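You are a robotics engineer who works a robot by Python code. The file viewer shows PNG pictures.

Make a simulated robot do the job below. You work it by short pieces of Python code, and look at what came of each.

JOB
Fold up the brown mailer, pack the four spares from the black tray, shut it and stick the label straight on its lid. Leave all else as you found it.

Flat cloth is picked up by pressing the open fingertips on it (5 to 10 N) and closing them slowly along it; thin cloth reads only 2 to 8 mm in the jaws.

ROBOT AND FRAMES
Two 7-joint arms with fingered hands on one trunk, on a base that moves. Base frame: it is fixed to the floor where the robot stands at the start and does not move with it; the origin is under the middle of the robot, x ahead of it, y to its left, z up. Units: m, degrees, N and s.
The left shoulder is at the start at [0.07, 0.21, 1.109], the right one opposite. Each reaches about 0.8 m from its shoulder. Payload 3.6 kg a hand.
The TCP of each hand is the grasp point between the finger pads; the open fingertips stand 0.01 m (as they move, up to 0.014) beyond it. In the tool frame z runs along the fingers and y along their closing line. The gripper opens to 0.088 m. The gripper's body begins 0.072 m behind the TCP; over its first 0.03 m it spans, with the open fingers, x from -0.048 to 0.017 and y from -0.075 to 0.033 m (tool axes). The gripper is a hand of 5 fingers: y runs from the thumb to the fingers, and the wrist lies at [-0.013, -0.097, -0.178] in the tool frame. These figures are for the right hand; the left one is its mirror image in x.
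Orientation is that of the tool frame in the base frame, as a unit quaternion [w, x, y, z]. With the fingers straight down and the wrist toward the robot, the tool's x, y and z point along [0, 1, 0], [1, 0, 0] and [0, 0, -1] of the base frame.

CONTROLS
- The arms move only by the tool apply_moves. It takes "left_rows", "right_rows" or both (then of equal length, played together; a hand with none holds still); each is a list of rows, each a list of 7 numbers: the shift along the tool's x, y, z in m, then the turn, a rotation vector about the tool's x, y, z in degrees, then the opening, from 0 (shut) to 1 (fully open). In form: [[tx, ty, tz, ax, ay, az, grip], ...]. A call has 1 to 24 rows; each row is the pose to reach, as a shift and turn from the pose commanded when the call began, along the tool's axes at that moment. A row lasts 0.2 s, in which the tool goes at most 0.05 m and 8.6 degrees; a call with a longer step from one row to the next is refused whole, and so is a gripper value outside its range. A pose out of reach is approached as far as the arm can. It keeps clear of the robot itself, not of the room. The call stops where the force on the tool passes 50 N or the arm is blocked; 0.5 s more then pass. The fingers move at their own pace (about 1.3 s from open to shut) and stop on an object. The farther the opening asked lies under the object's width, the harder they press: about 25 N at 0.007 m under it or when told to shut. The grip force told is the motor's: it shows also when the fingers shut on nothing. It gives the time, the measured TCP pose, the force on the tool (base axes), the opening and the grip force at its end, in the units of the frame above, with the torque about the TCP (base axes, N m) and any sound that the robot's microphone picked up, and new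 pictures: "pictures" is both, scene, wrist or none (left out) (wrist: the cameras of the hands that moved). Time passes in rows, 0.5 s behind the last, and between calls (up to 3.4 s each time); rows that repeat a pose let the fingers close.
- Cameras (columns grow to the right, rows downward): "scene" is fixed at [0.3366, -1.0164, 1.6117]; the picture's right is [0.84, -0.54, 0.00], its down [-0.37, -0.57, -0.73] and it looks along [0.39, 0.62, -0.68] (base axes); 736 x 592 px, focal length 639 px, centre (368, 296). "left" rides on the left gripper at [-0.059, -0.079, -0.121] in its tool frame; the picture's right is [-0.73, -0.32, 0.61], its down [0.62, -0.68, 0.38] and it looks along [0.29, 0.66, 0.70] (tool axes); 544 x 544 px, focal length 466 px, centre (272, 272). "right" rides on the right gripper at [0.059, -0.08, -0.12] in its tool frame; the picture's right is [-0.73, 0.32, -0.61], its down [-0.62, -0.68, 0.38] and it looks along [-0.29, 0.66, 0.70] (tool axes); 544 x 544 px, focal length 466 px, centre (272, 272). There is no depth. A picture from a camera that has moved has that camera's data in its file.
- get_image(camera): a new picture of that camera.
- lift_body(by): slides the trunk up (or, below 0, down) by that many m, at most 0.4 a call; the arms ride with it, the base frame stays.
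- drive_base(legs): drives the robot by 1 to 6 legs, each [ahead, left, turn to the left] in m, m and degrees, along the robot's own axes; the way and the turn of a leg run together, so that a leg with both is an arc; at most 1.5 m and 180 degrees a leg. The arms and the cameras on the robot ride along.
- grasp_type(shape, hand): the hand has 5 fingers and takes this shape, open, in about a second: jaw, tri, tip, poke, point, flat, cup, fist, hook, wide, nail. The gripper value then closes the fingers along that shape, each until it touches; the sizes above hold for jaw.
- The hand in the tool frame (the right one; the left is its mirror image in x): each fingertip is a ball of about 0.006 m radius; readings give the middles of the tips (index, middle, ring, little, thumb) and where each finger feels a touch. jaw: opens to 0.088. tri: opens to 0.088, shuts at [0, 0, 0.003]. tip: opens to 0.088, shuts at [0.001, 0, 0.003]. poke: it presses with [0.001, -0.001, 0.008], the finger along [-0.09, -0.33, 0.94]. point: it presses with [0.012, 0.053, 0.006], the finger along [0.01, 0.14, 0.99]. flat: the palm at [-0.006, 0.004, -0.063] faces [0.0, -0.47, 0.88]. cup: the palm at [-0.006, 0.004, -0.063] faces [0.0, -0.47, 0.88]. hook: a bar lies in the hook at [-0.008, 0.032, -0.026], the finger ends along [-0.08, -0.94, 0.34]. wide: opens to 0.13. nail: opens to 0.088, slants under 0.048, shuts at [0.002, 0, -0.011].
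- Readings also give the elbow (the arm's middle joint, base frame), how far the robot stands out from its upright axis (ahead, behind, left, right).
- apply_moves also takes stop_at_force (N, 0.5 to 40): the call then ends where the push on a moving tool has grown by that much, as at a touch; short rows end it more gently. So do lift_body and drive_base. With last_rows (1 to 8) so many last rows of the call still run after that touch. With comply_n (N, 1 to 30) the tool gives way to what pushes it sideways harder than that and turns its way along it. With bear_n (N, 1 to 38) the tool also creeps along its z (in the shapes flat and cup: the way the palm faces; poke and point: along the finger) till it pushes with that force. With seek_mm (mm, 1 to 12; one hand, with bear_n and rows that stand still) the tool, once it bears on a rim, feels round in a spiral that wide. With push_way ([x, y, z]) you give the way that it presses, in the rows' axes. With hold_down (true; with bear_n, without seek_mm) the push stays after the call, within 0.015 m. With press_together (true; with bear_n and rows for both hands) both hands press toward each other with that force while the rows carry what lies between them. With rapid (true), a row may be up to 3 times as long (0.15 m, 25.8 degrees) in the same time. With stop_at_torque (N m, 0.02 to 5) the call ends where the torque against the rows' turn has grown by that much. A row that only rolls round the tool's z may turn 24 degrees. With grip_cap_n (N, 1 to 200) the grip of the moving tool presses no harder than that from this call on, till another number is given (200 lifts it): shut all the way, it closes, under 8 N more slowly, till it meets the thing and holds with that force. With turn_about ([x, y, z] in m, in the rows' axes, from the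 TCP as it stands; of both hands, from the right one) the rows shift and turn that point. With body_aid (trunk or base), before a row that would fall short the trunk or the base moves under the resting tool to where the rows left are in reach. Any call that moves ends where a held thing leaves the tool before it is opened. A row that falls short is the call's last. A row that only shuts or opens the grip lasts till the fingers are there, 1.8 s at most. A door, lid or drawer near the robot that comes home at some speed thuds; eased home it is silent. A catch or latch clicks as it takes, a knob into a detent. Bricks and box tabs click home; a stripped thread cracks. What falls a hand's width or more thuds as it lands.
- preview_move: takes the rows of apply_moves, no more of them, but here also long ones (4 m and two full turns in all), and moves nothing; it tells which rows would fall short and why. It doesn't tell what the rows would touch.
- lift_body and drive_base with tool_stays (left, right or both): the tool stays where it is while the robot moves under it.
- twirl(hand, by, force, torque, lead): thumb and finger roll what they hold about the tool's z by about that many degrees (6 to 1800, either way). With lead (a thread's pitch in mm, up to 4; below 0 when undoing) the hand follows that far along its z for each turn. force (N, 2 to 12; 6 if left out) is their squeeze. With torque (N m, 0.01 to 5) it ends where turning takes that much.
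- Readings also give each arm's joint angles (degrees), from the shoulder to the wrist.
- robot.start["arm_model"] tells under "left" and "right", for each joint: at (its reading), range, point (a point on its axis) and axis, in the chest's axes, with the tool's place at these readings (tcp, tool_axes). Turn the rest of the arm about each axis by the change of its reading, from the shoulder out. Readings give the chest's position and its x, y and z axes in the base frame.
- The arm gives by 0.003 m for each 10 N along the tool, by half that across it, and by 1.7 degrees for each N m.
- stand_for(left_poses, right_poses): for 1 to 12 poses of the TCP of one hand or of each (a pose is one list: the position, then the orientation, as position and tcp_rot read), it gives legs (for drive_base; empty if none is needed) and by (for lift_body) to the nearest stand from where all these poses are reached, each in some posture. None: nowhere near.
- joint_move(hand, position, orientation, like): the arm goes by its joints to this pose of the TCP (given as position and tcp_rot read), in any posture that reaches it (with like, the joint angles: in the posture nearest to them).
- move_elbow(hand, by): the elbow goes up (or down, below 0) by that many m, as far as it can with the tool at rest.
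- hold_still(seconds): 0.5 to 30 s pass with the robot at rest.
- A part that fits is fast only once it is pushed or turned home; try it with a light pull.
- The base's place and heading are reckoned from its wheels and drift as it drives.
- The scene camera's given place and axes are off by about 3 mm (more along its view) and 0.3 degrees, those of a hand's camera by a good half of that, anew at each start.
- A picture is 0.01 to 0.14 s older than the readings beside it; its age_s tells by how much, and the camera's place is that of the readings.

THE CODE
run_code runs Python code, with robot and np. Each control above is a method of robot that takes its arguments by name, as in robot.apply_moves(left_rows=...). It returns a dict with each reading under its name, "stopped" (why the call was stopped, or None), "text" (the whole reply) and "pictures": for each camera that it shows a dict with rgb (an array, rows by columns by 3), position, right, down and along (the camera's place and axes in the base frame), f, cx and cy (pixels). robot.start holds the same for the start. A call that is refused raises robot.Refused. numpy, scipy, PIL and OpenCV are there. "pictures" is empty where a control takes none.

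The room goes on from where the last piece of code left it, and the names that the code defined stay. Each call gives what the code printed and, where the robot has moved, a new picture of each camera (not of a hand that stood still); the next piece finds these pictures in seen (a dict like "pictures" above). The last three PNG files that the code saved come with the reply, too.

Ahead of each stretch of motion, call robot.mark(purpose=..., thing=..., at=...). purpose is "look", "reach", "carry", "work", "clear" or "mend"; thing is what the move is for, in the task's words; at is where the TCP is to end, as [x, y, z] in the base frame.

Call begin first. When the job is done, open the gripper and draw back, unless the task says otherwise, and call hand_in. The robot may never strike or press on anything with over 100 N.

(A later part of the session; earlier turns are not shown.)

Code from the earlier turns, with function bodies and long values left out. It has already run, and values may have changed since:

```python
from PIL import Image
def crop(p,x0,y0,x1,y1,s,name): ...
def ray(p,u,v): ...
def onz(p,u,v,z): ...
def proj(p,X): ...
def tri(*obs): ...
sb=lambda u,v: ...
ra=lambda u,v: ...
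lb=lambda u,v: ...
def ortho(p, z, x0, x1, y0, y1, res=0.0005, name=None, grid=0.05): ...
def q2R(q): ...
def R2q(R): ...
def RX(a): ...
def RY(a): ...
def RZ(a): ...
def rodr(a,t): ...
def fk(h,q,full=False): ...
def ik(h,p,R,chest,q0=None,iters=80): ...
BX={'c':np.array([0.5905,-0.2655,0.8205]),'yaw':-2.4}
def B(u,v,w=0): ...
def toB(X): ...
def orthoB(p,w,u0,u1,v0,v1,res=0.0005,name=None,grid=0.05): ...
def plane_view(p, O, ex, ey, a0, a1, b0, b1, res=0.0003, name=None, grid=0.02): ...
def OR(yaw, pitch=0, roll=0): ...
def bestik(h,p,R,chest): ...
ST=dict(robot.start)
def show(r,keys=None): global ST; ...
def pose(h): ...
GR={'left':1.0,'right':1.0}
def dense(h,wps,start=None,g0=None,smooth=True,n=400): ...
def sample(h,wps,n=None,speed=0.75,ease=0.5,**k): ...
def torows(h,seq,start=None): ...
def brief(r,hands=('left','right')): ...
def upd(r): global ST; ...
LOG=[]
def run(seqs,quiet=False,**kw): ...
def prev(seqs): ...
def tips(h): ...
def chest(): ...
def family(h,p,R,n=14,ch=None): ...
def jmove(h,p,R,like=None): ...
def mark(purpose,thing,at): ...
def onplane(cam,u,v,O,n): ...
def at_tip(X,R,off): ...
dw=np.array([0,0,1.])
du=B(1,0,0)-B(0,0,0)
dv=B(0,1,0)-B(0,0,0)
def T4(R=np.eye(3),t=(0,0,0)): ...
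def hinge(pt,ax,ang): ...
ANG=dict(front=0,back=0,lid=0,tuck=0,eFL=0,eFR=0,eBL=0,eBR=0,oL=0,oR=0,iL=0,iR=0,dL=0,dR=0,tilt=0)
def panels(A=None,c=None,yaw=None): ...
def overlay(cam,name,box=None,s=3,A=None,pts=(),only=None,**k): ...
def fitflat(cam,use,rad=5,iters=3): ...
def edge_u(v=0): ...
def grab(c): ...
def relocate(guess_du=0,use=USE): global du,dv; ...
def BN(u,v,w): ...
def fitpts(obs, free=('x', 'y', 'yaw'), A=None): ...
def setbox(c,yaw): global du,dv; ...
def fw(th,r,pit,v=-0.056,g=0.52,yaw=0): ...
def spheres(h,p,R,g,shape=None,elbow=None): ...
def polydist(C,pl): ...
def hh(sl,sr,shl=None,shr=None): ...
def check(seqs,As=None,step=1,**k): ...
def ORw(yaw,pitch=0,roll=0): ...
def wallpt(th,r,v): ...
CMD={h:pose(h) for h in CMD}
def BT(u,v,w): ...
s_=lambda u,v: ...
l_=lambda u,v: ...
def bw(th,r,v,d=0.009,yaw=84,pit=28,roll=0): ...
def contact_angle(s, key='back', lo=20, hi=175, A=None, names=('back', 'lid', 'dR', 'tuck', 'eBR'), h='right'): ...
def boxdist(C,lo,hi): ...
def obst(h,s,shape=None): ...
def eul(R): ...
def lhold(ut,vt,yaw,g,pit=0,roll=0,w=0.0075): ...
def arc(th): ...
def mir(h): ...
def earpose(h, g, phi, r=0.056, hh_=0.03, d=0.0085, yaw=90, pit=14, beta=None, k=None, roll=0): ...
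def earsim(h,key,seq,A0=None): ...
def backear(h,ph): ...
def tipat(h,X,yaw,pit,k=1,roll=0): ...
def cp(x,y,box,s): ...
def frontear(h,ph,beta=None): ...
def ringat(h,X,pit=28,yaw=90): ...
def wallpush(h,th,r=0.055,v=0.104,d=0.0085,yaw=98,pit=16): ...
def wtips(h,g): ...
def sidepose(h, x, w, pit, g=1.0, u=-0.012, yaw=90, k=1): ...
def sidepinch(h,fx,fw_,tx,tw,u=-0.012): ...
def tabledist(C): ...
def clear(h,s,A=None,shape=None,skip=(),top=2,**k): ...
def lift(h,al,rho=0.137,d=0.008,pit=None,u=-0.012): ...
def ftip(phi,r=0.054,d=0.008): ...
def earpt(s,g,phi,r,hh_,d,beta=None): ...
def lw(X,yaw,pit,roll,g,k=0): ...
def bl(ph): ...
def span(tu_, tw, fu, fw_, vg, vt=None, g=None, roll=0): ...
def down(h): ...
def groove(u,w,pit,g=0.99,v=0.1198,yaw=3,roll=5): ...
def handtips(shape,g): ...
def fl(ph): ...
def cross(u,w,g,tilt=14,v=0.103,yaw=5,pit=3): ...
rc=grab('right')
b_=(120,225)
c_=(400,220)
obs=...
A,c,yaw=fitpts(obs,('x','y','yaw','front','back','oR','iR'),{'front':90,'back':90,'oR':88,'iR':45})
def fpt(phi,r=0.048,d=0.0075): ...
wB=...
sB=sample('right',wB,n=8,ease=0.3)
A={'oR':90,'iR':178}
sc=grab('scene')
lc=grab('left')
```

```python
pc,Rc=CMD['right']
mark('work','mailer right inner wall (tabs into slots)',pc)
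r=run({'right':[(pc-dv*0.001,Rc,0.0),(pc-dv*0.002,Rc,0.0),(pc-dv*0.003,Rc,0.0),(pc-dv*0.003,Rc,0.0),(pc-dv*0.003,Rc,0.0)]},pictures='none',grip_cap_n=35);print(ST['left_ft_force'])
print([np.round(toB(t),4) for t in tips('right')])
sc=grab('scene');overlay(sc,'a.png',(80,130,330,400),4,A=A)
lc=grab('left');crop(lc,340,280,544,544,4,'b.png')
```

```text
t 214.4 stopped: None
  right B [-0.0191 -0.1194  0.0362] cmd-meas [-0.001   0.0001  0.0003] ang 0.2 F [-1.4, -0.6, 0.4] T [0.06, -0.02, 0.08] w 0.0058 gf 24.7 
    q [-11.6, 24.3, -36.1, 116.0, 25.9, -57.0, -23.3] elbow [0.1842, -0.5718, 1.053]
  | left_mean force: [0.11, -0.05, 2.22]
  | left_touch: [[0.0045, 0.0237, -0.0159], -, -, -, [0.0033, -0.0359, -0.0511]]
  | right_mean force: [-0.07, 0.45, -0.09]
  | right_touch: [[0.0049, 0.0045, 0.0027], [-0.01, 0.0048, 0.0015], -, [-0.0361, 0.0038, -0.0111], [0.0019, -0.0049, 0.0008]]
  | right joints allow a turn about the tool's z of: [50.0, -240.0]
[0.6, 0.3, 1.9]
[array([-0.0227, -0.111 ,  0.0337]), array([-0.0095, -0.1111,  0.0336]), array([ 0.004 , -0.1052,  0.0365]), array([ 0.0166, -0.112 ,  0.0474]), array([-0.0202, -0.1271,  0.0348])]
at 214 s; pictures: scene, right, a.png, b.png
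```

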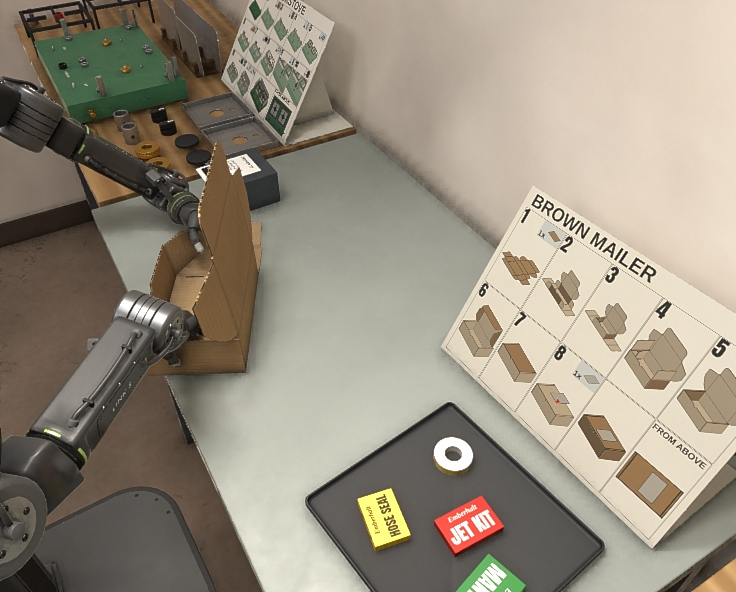

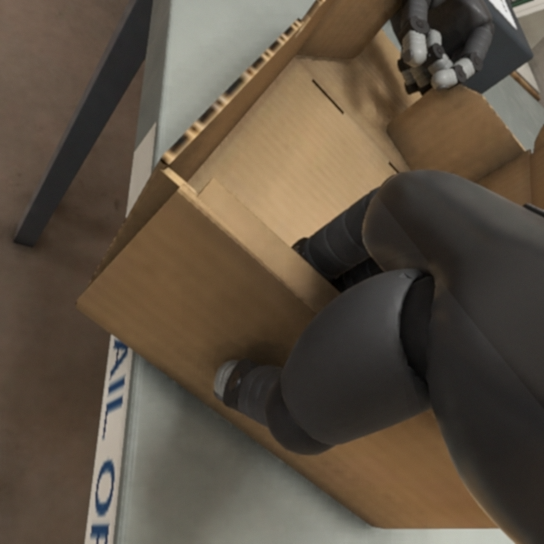

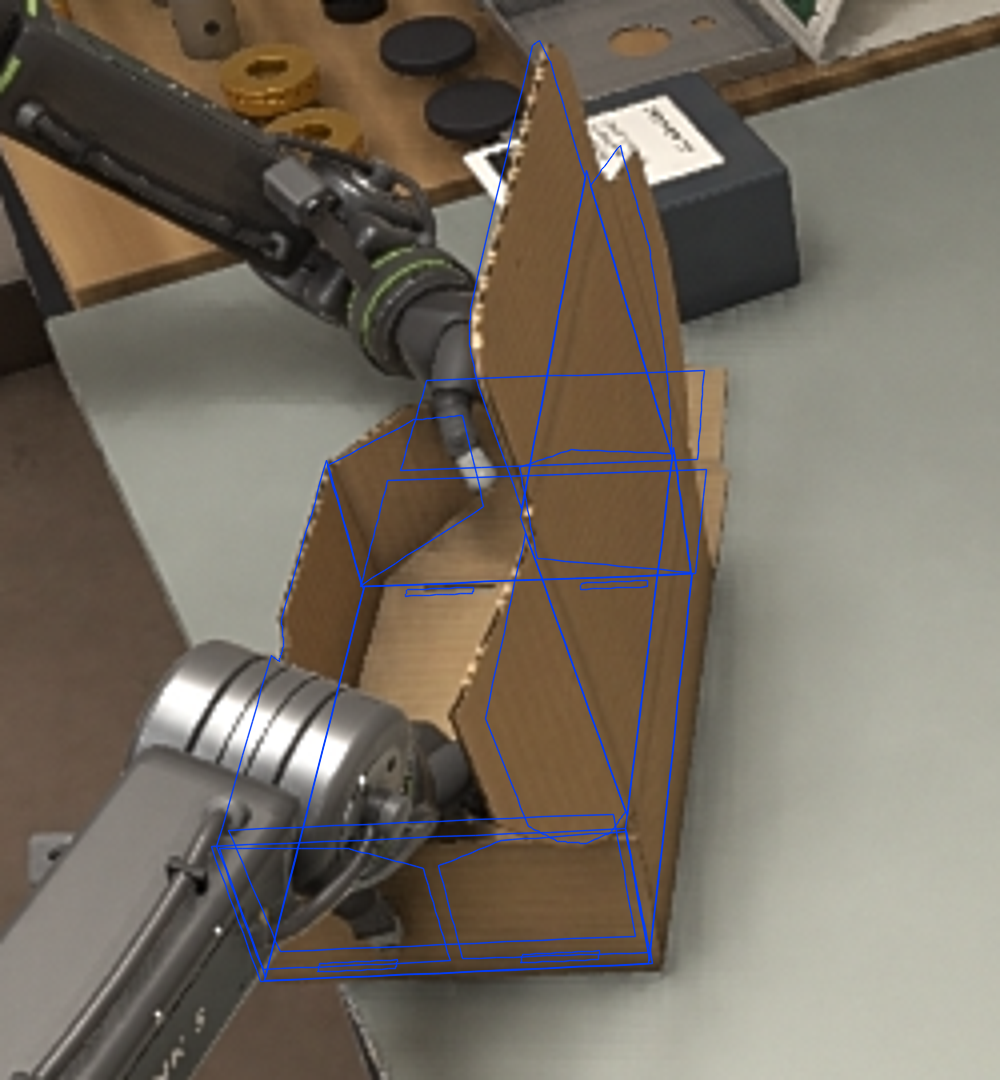

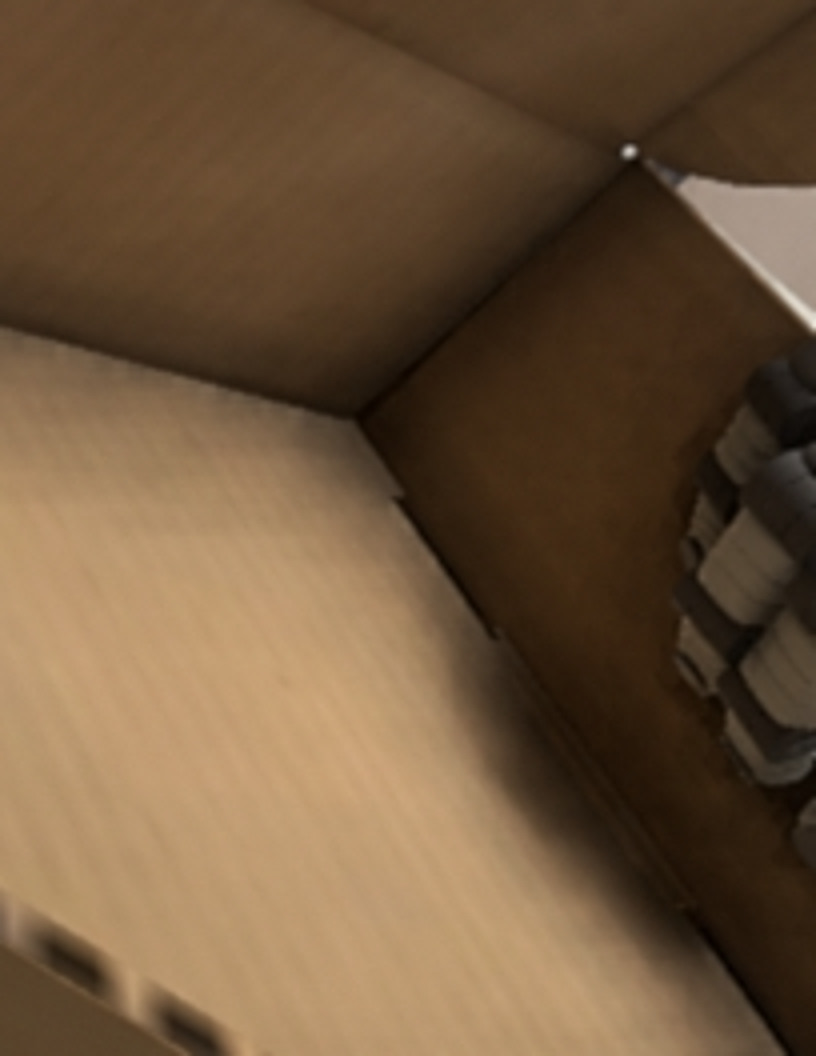

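```python
pc,Rc=CMD['right']
seq=[(pc-dw*d,Rc,0.0) for d in (0.0,0.004,0.009,0.013,0.016,0.016,0.016,0.016)]
mark('work','mailer right wall top (tabs into slots)',seq[-1][0])
r=run({'right':seq},pictures='none',grip_cap_n=9,bear_n=22);print(ST['left_ft_force'])
print([np.round(toB(t),4) for t in tips('right')])
sc=grab('scene');overlay(sc,'a.png',(80,130,330,400),4,A=A)
lc=grab('left');crop(lc,340,280,544,544,4,'b.png')
```

```text
t 216.3 stopped: None
  right B [-0.0207 -0.1176  0.0127] cmd-meas [-0.0001 -0.     -0.0031] ang 0.4 F [0.9, 0.2, 10.4] T [0.0, -0.03, -0.01] w 0.0073 gf 9.6 
    q [-11.3, 23.8, -37.0, 111.1, 26.3, -52.7, -25.0] elbow [0.1865, -0.5696, 1.0544]
  | left_mean force: [-0.46, -0.09, 1.05]
  | left_touch: [[0.0043, 0.0238, -0.0161], -, -, -, -]
  | right_mean force: [0.76, 1.04, 9.54]
  | right_touch: [[0.0054, 0.0036, 0.0034], [-0.0089, 0.0037, 0.0033], -, -, [0.0005, -0.0059, 0.0021]]
  | right joints allow a turn about the tool's z of: [50.0, -240.0]
[0.2, -0.3, 0.9]
[array([-0.0249, -0.1113,  0.0091]), array([-0.0112, -0.1094,  0.0102]), array([ 0.002 , -0.1043,  0.0119]), array([ 0.0149, -0.1103,  0.0241]), array([-0.021 , -0.1276,  0.0102])]
at 216 s; pictures: scene, right, a.png, b.png
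```

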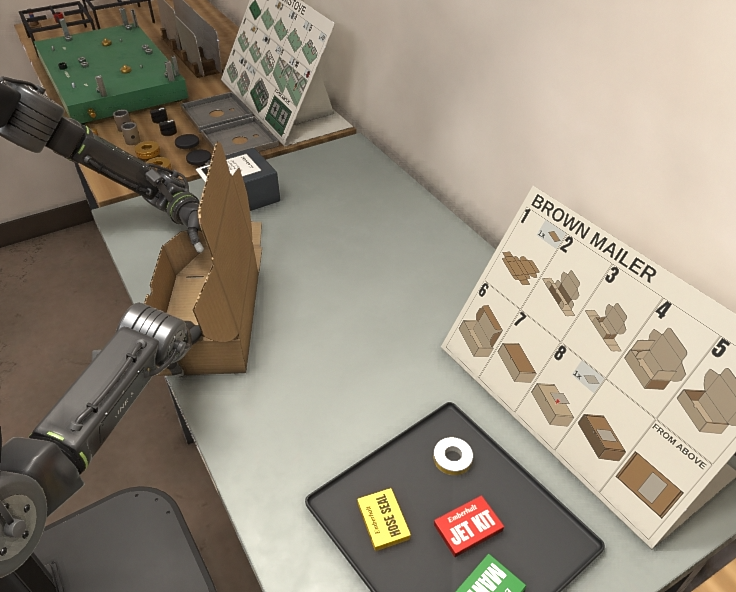

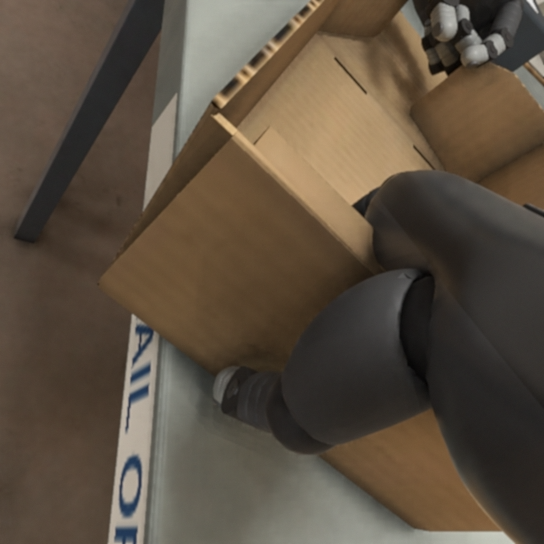

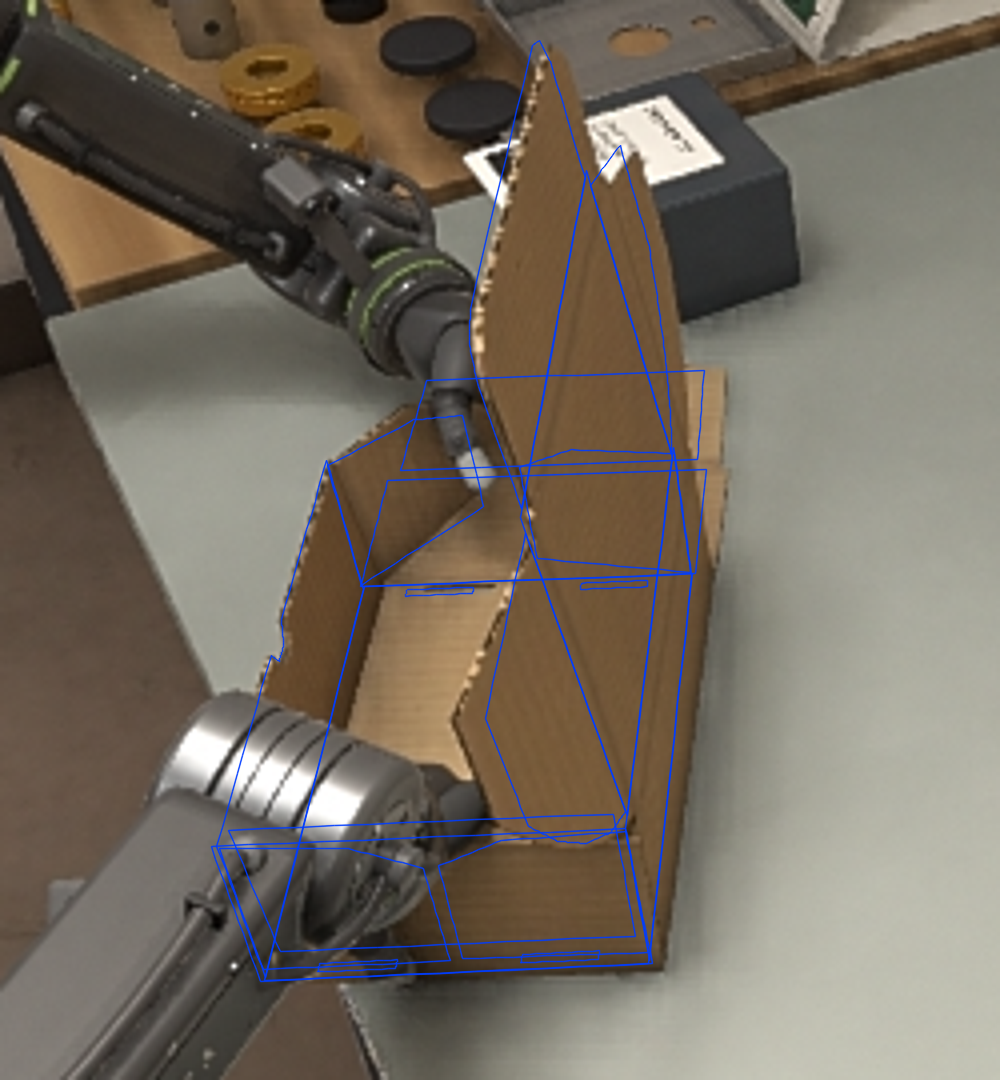

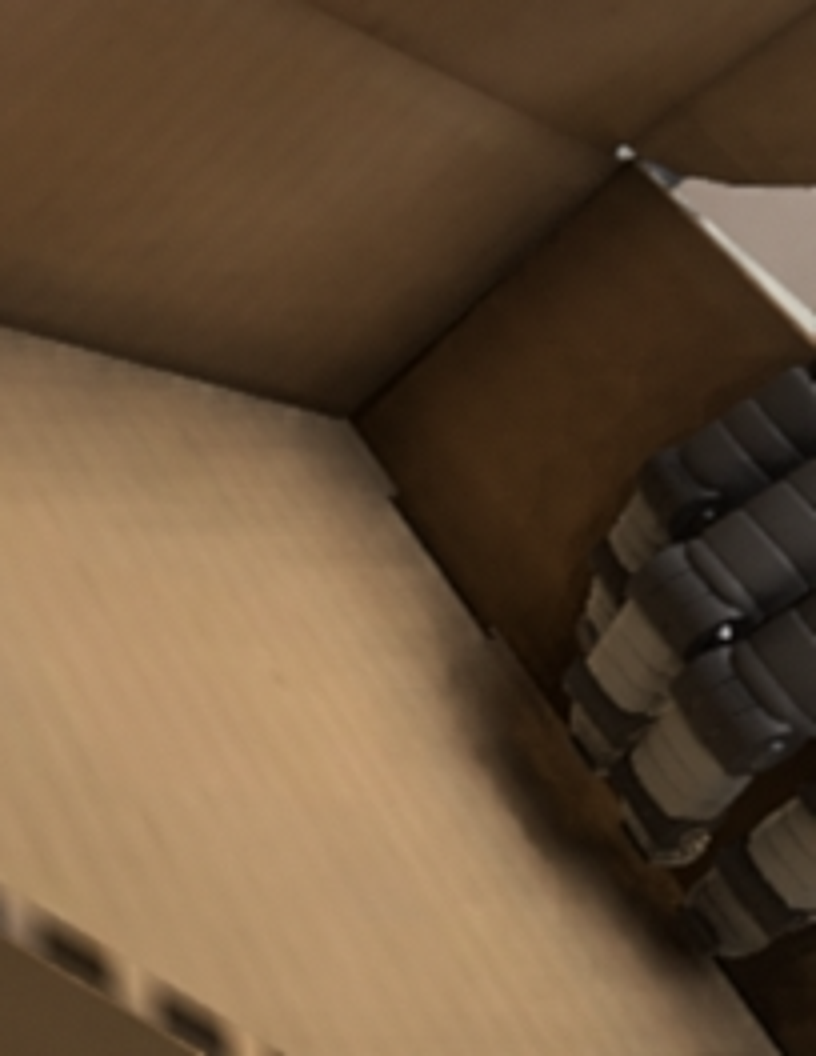

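```python
for l in LOG[-3:]: print(l['text'][:1500],'\n',[k for k in l if k not in ('pictures','text')],'\n---')
rc=grab('right');crop(rc,190,70,340,220,7,'a.png')
g=np.clip((lc['rgb'][370:544,410:544].astype(float)/255)**0.55*255*1.1,0,255).astype(np.uint8);Image.fromarray(g).resize((134*6,174*6),Image.BICUBIC).save('b.png')
```

```text
t: 212.6
left_position: [0.5812, -0.0899, 0.8819]
left_tcp_rot: [0.355, 0.668, 0.381, -0.532]
left_ft_force: [-0.8, 0.7, 2.1]
left_mean force: [0.02, 0.21, 2.51]
left_torque: [0.02, -0.03, -0.01]
left_grip_width: 0.0133
left_finger_force: 0.1
left_shape: tip
left_fingertips: [[-0.0004, 0.0115, 0.0024], [0.0074, -0.0033, -0.0397], [0.0211, -0.0048, -0.0485], [0.0312, -0.006, -0.0515], [0.0002, -0.0126, 0.0023]]
left_touch: [[0.0044, 0.0228, -0.0152], -, -, -, [0.0023, -0.0361, -0.0494]]
left_joint angles: [34.9, 31.8, -77.6, 34.9, -6.5, 76.1, 122.3]
left_elbow: [0.3807, 0.0955, 1.1175]
right_position: [0.4452, -0.2916, 0.858]
right_tcp_rot: [0.0, 0.251, 0.968, 0.0]
right_ft_force: [-0.7, -1.5, 0.4]
right_mean force: [-0.14, -0.01, -0.07]
right_torque: [0.03, -0.03, 0.03]
right_grip_width: 0.0228
right_finger_force: 13.0
right_shape: wide
right_fingertips: [[0.0057, 0.0142, 0.003], [-0.0086, 0.0149, 0.0021], [-0.0232, 0.0272, 0.0005], [-0.0361, 0.0125, -0.0105], [0.0012, -0.0144, 0.0018]]
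right_touch: [[0.0058, 0.0118, 0.0041], [-0.0091, 0.0103, 0.0039], -, -, [0.0009, -0.0098, 0.0013]]
right_joint angles: [-11.3, 23.9, -36.2, 115.9, 25.7, -57.4, -23.1]
right_elbow: [0.1849, -0.5741, 1.0527]
right joints allow a turn about the tool's z of: [50.0, -240.0]
trunk travel left (down, up): [-0.875, 0.065]
robot x, y, heading: [0.1495, -0.2547, 0.3]
stands out: [0.498, 0.267, 0.427, 0.391]
chest position: [0.1515, -0.2515, 1.3388]
chest axes: [[1.0, -0.0008, -0.0013], [0.0008, 1.0, -0 
 ['stopped', 't', 'left_position', 'left_tcp_rot', 'left_ft_force', 'left_mean force', 'left_torque', 'left_grip_width', 'left_finger_force', 'left_shape', 'left_fingertips', 'left_touch', 'left_joint angles', 'left_elbow', 'right_position', 'right_tcp_rot', 'right_ft_force', 'right_mean force', 'right_torque', 'right_grip_width', 'right_finger_force', 'right_shape', 'right_fingertips', 'right_touch', 'right_joint angles', 'right_elbow', "right joints allow a turn about the tool's z of", 'trunk travel left (down, up)', 'robot x, y, heading', 'stands out', 'chest position', 'chest axes'] 
---
t: 214.4
left_position: [0.5812, -0.0898, 0.8818]
left_tcp_rot: [0.355, 0.668, 0.381, -0.532]
left_ft_force: [0.6, 0.3, 1.9]
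left_mean force: [0.11, -0.05, 2.22]
left_torque: [0.05, 0.0, -0.01]
left_grip_width: 0.0133
left_finger_force: 0.4
left_shape: tip
left_fingertips: [[-0.0004, 0.0115, 0.0024], [0.0074, -0.0033, -0.0397], [0.0211, -0.0048, -0.0485], [0.0312, -0.006, -0.0515], [0.0002, -0.0126, 0.0023]]
left_touch: [[0.0045, 0.0237, -0.0159], -, -, -, [0.0033, -0.0359, -0.0511]]
left_joint angles: [34.9, 31.8, -77.6, 34.9, -6.5, 76.0, 122.2]
left_elbow: [0.3807, 0.0955, 1.1175]
right_position: [0.4446, -0.2939, 0.8567]
right_tcp_rot: [-0.001, 0.251, 0.968, 0.001]
right_ft_force: [-1.4, -0.6, 0.4]
right_mean force: [-0.07, 0.45, -0.09]
right_torque: [0.06, -0.02, 0.08]
right_grip_width: 0.0058
right_finger_force: 24.7
right_shape: wide
right_fingertips: [[0.0036, 0.0084, 0.0025], [-0.0096, 0.0082, 0.0026], [-0.0231, 0.0141, -0.0003], [-0.0357, 0.0073, -0.0113], [0.0011, -0.0077, 0.0014]]
right_touch: [[0.0049, 0.0045, 0.0027], [-0.01, 0.0048, 0.0015], -, [-0.0361, 0.0038, -0.0111], [0.0019, -0.0049, 0.0008]]
right_joint angles: [-11.6, 24.3, -36.1, 116.0, 25.9, -57.0, -23.3]
right_elbow: [0.1842, -0.5718, 1.053]
right joints allow a turn about the tool's z of: [50.0, -240.0]
trunk travel left (down, up): [-0.875, 0.065]
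robot x, y, heading: [0.1496, -0.2546, 0.3]
stands out: [0.498, 0.267, 0.427, 0.393]
chest position: [0.1517, -0.2513, 1.3388]
chest axes: [[1.0, -0.0008, 
 ['stopped', 't', 'left_position', 'left_tcp_rot', 'left_ft_force', 'left_mean force', 'left_torque', 'left_grip_width', 'left_finger_force', 'left_shape', 'left_fingertips', 'left_touch', 'left_joint angles', 'left_elbow', 'right_position', 'right_tcp_rot', 'right_ft_force', 'right_mean force', 'right_torque', 'right_grip_width', 'right_finger_force', 'right_shape', 'right_fingertips', 'right_touch', 'right_joint angles', 'right_elbow', "right joints allow a turn about the tool's z of", 'trunk travel left (down, up)', 'robot x, y, heading', 'stands out', 'chest position', 'chest axes'] 
---
t: 216.3
left_position: [0.581, -0.0896, 0.8817]
left_tcp_rot: [0.355, 0.668, 0.381, -0.532]
left_ft_force: [0.2, -0.3, 0.9]
left_mean force: [-0.46, -0.09, 1.05]
left_torque: [-0.01, -0.03, 0.0]
left_grip_width: 0.0133
left_finger_force: 0.2
left_shape: tip
left_fingertips: [[0.0003, 0.0115, 0.0026], [0.0074, -0.0033, -0.0397], [0.0211, -0.0048, -0.0485], [0.0312, -0.006, -0.0515], [0.0002, -0.0126, 0.0023]]
left_touch: [[0.0043, 0.0238, -0.0161], -, -, -, -]
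left_joint angles: [34.9, 31.7, -77.6, 34.7, -6.5, 76.2, 122.3]
left_elbow: [0.3807, 0.0955, 1.1175]
right_position: [0.444, -0.2916, 0.8332]
right_tcp_rot: [0.002, 0.251, 0.968, 0.002]
right_ft_force: [0.9, 0.2, 10.4]
right_mean force: [0.76, 1.04, 9.54]
right_torque: [0.0, -0.03, -0.01]
right_grip_width: 0.0073
right_finger_force: 9.6
right_shape: wide
right_fingertips: [[0.0042, 0.0063, 0.0036], [-0.0096, 0.0082, 0.0026], [-0.0228, 0.0133, 0.0009], [-0.0357, 0.0073, -0.0113], [0.0003, -0.01, 0.0025]]
right_touch: [[0.0054, 0.0036, 0.0034], [-0.0089, 0.0037, 0.0033], -, -, [0.0005, -0.0059, 0.0021]]
right_joint angles: [-11.3, 23.8, -37.0, 111.1, 26.3, -52.7, -25.0]
right_elbow: [0.1865, -0.5696, 1.0544]
right joints allow a turn about the tool's z of: [50.0, -240.0]
trunk travel left (down, up): [-0.875, 0.065]
robot x, y, heading: [0.1496, -0.2546, 0.3]
stands out: [0.498, 0.267, 0.427, 0.39]
chest position: [0.1504, -0.2516, 1.3392]
chest axes: [[1.0, -0.0007, -0.001], [0.0007, 1.0, -0.0008], [0.001, 0.0008, 1.0]] 
 ['stopped', 't', 'left_position', 'left_tcp_rot', 'left_ft_force', 'left_mean force', 'left_torque', 'left_grip_width', 'left_finger_force', 'left_shape', 'left_fingertips', 'left_touch', 'left_joint angles', 'left_elbow', 'right_position', 'right_tcp_rot', 'right_ft_force', 'right_mean force', 'right_torque', 'right_grip_width', 'right_finger_force', 'right_shape', 'right_fingertips', 'right_touch', 'right_joint angles', 'right_elbow', "right joints allow a turn about the tool's z of", 'trunk travel left (down, up)', 'robot x, y, heading', 'stands out', 'chest position', 'chest axes'] 
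---
at 216 s; pictures: a.png, b.png
```

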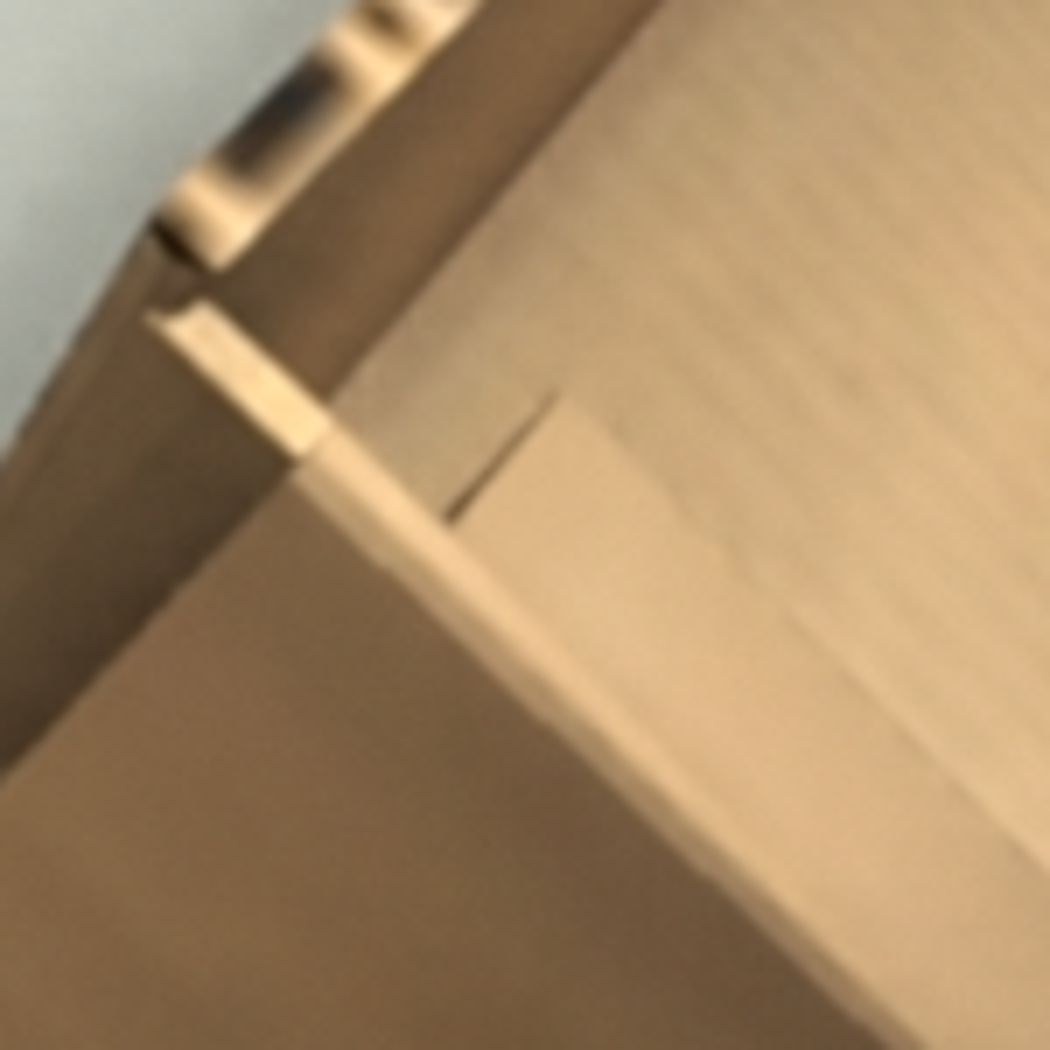

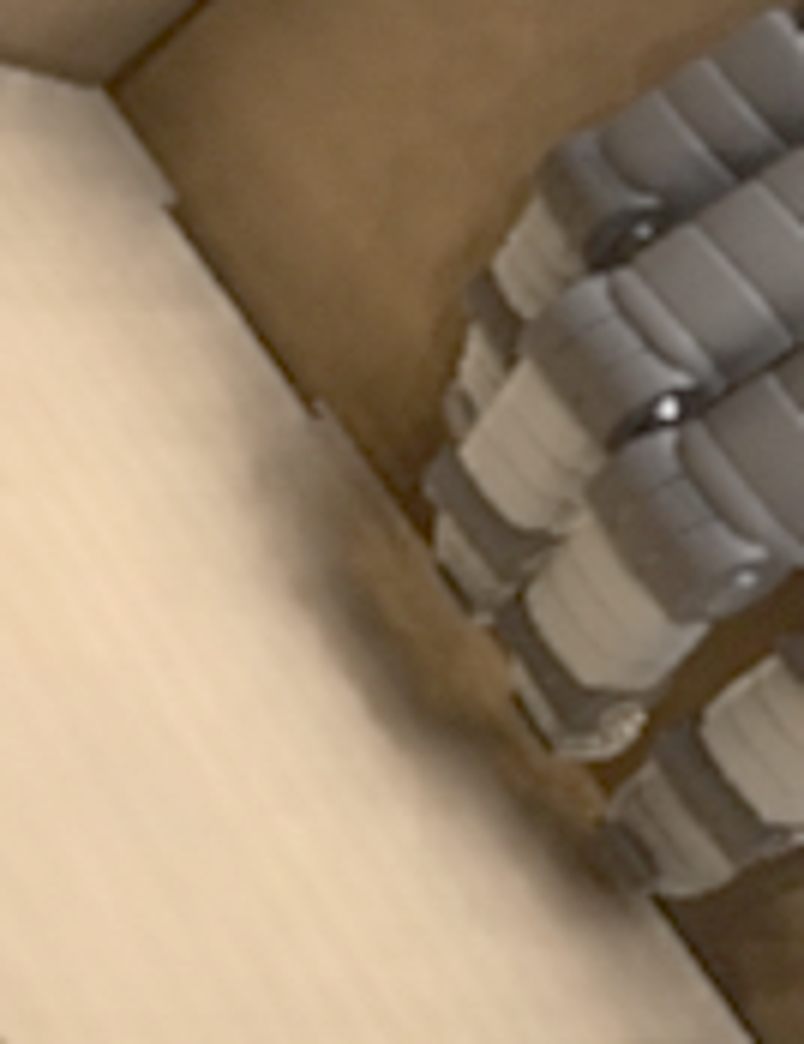

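```python
pc,Rc=CMD['right'];piv=pc+Rc@np.array([-0.015,0,0.003])
def rot_about(p,R,piv,axis,deg):
    Q=rodr(np.array(axis,float),np.radians(deg));return piv+Q@(p-piv),Q@R
seq=[]
for a,d in ((3,0.001),(6,0.0015),(9,0.002),(9,0.002),(9,0.002),(9,0.002),(9,0.002)):
    p_,R_=rot_about(pc,Rc,piv,dv,a);seq.append((p_+dw*d,R_,0.0))
mark('work','mailer right wall top (tabs into slots)',seq[-1][0])
r=run({'right':seq},pictures='none',grip_cap_n=9,bear_n=25,push_way=down('right'));print(ST['left_ft_force'])
print([np.round(toB(t),4) for t in tips('right')])
sc=grab('scene');overlay(sc,'a.png',(80,130,330,400),4,A=A)
lc=grab('left');g=np.clip((lc['rgb'][370:544,410:544].astype(float)/255)**0.55*255*1.1,0,255).astype(np.uint8);Image.fromarray(g).resize((134*6,174*6),Image.BICUBIC).save('b.png')
```

```text
t 217.9 stopped: None
  right B [-0.0205 -0.1174  0.0128] cmd-meas [ 0.0007 -0.0006 -0.0082] ang 3.3 F [-7.1, 5.1, 27.8] T [-1.12, -1.51, 0.14] w 0.0061 gf 8.4 
    q [-8.3, 24.7, -36.9, 108.7, 34.6, -54.4, -25.5] elbow [0.1983, -0.5731, 1.0514]
  | left_mean force: [-0.02, -0.2, 0.08]
  | left_touch: [[0.0041, 0.0249, -0.0174], -, -, -, -]
  | right_mean force: [-6.58, 3.84, 26.82]
  | right_touch: [[0.0058, 0.0031, 0.0033], [-0.009, 0.0022, 0.0024], -, -, [-0.0017, -0.0077, 0.002]]
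  | right joints allow a turn about the tool's z of: [60.0, -210.0]
  | heard: click, click
[-0.1, 0.1, 0.3]
[array([-0.0251, -0.1111,  0.0097]), array([-0.0108, -0.1107,  0.009 ]), array([ 0.002 , -0.104 ,  0.0097]), array([ 0.0154, -0.109 ,  0.0212]), array([-0.0202, -0.1283,  0.0113])]
at 218 s; pictures: scene, right, a.png, b.png
```

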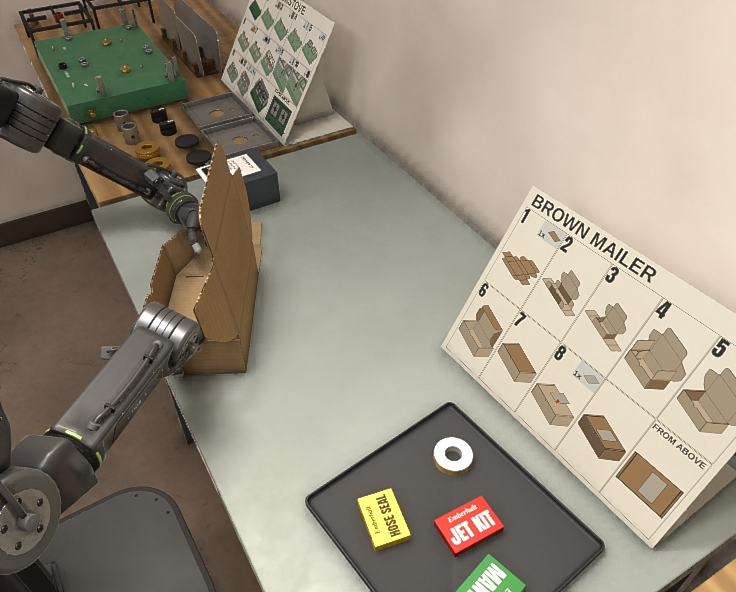

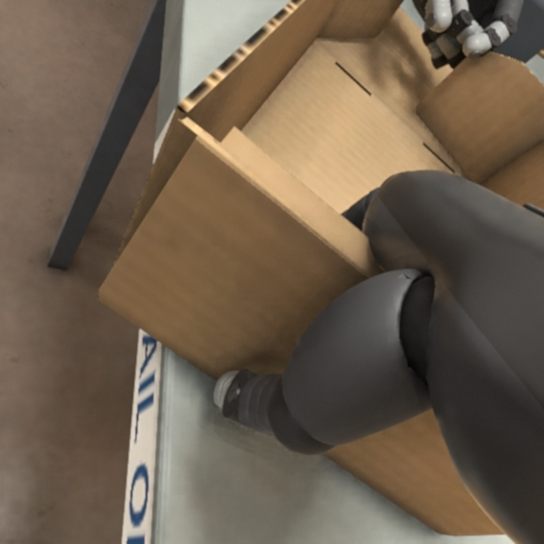

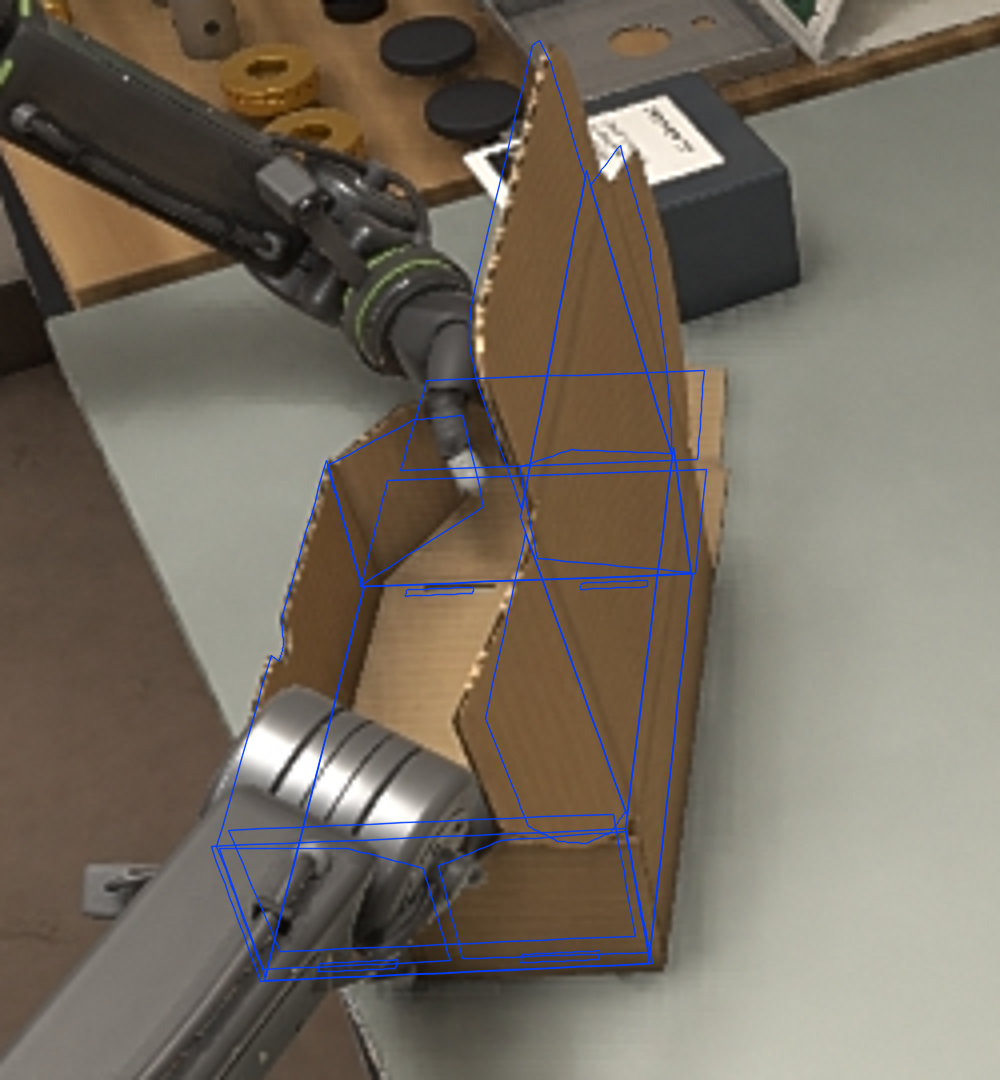

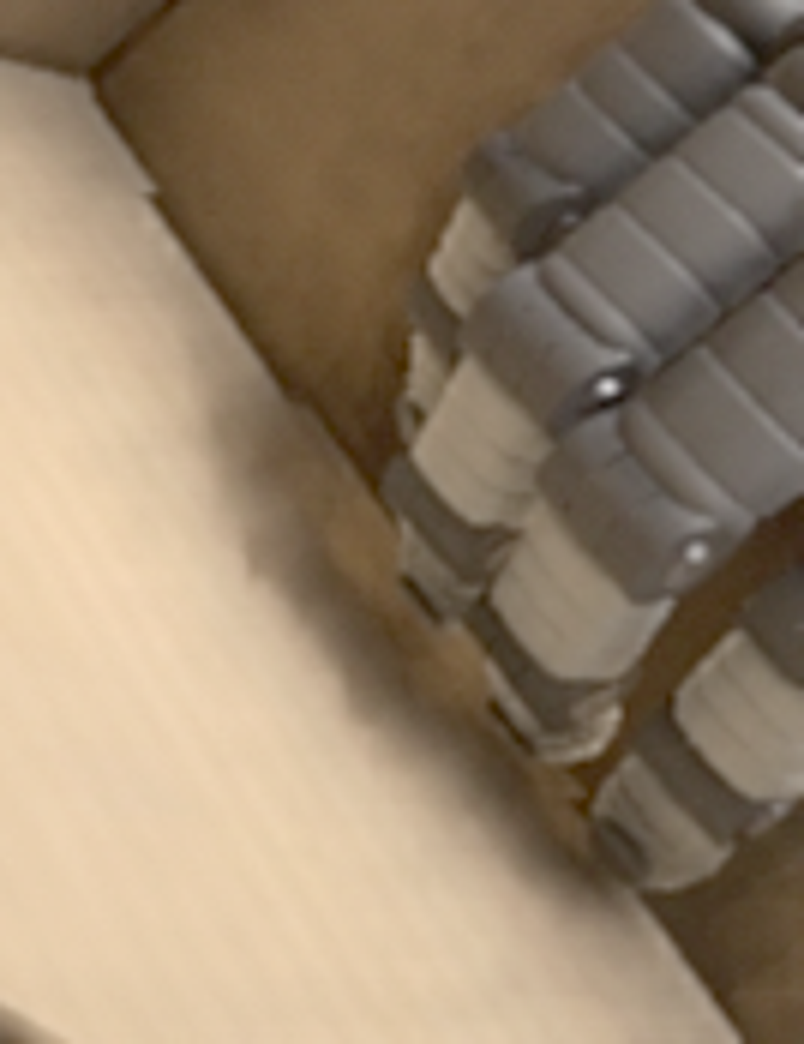

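```python
import inspect
ims={c:robot.get_image(camera=c) for c in ['scene','left','right']}
print(type(ims['scene']), ims['scene'].keys())
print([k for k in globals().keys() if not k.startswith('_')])
```

```text
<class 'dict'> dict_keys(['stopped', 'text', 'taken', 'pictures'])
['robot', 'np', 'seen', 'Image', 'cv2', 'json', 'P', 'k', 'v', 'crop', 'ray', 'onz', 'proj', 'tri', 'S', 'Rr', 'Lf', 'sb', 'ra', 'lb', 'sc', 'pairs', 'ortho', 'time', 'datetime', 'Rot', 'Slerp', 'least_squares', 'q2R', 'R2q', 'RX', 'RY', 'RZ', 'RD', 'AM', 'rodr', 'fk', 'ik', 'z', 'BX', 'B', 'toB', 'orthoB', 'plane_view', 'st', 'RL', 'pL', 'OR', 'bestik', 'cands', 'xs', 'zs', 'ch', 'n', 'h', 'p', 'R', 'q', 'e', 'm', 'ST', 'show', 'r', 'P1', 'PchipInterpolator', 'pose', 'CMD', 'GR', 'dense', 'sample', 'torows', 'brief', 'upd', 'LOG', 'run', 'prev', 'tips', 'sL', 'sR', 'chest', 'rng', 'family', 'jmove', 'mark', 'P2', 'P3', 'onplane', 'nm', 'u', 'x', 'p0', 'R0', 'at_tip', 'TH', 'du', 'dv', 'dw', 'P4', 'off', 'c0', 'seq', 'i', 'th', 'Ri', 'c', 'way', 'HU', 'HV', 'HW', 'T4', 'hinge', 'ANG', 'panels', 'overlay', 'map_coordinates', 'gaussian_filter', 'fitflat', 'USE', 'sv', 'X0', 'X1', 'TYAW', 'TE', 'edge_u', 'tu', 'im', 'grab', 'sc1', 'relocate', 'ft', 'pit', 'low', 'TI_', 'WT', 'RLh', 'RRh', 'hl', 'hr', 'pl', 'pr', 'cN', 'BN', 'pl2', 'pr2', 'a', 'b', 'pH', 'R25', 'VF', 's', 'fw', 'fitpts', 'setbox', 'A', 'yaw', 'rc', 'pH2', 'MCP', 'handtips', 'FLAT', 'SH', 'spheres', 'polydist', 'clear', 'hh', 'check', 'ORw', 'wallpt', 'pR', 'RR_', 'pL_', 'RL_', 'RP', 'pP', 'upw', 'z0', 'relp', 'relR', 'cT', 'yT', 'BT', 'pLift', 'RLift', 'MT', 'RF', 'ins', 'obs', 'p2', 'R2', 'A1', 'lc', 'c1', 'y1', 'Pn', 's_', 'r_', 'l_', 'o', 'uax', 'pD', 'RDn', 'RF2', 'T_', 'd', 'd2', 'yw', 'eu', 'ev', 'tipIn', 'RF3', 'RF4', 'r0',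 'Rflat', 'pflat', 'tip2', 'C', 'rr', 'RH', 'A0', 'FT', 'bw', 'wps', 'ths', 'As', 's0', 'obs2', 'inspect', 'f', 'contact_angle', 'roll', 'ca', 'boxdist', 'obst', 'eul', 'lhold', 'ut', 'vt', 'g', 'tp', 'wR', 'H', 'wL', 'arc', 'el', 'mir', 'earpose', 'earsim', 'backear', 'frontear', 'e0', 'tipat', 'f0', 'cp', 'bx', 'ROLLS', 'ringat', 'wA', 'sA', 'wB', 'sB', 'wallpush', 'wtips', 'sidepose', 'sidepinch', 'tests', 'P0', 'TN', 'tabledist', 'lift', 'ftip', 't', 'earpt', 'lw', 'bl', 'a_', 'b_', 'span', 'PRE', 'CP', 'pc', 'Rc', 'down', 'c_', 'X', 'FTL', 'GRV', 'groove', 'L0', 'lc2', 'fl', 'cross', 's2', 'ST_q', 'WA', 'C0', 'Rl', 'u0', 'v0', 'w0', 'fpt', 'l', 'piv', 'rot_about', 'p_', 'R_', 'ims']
at 218 s; pictures: none, as the robot has not moved
```

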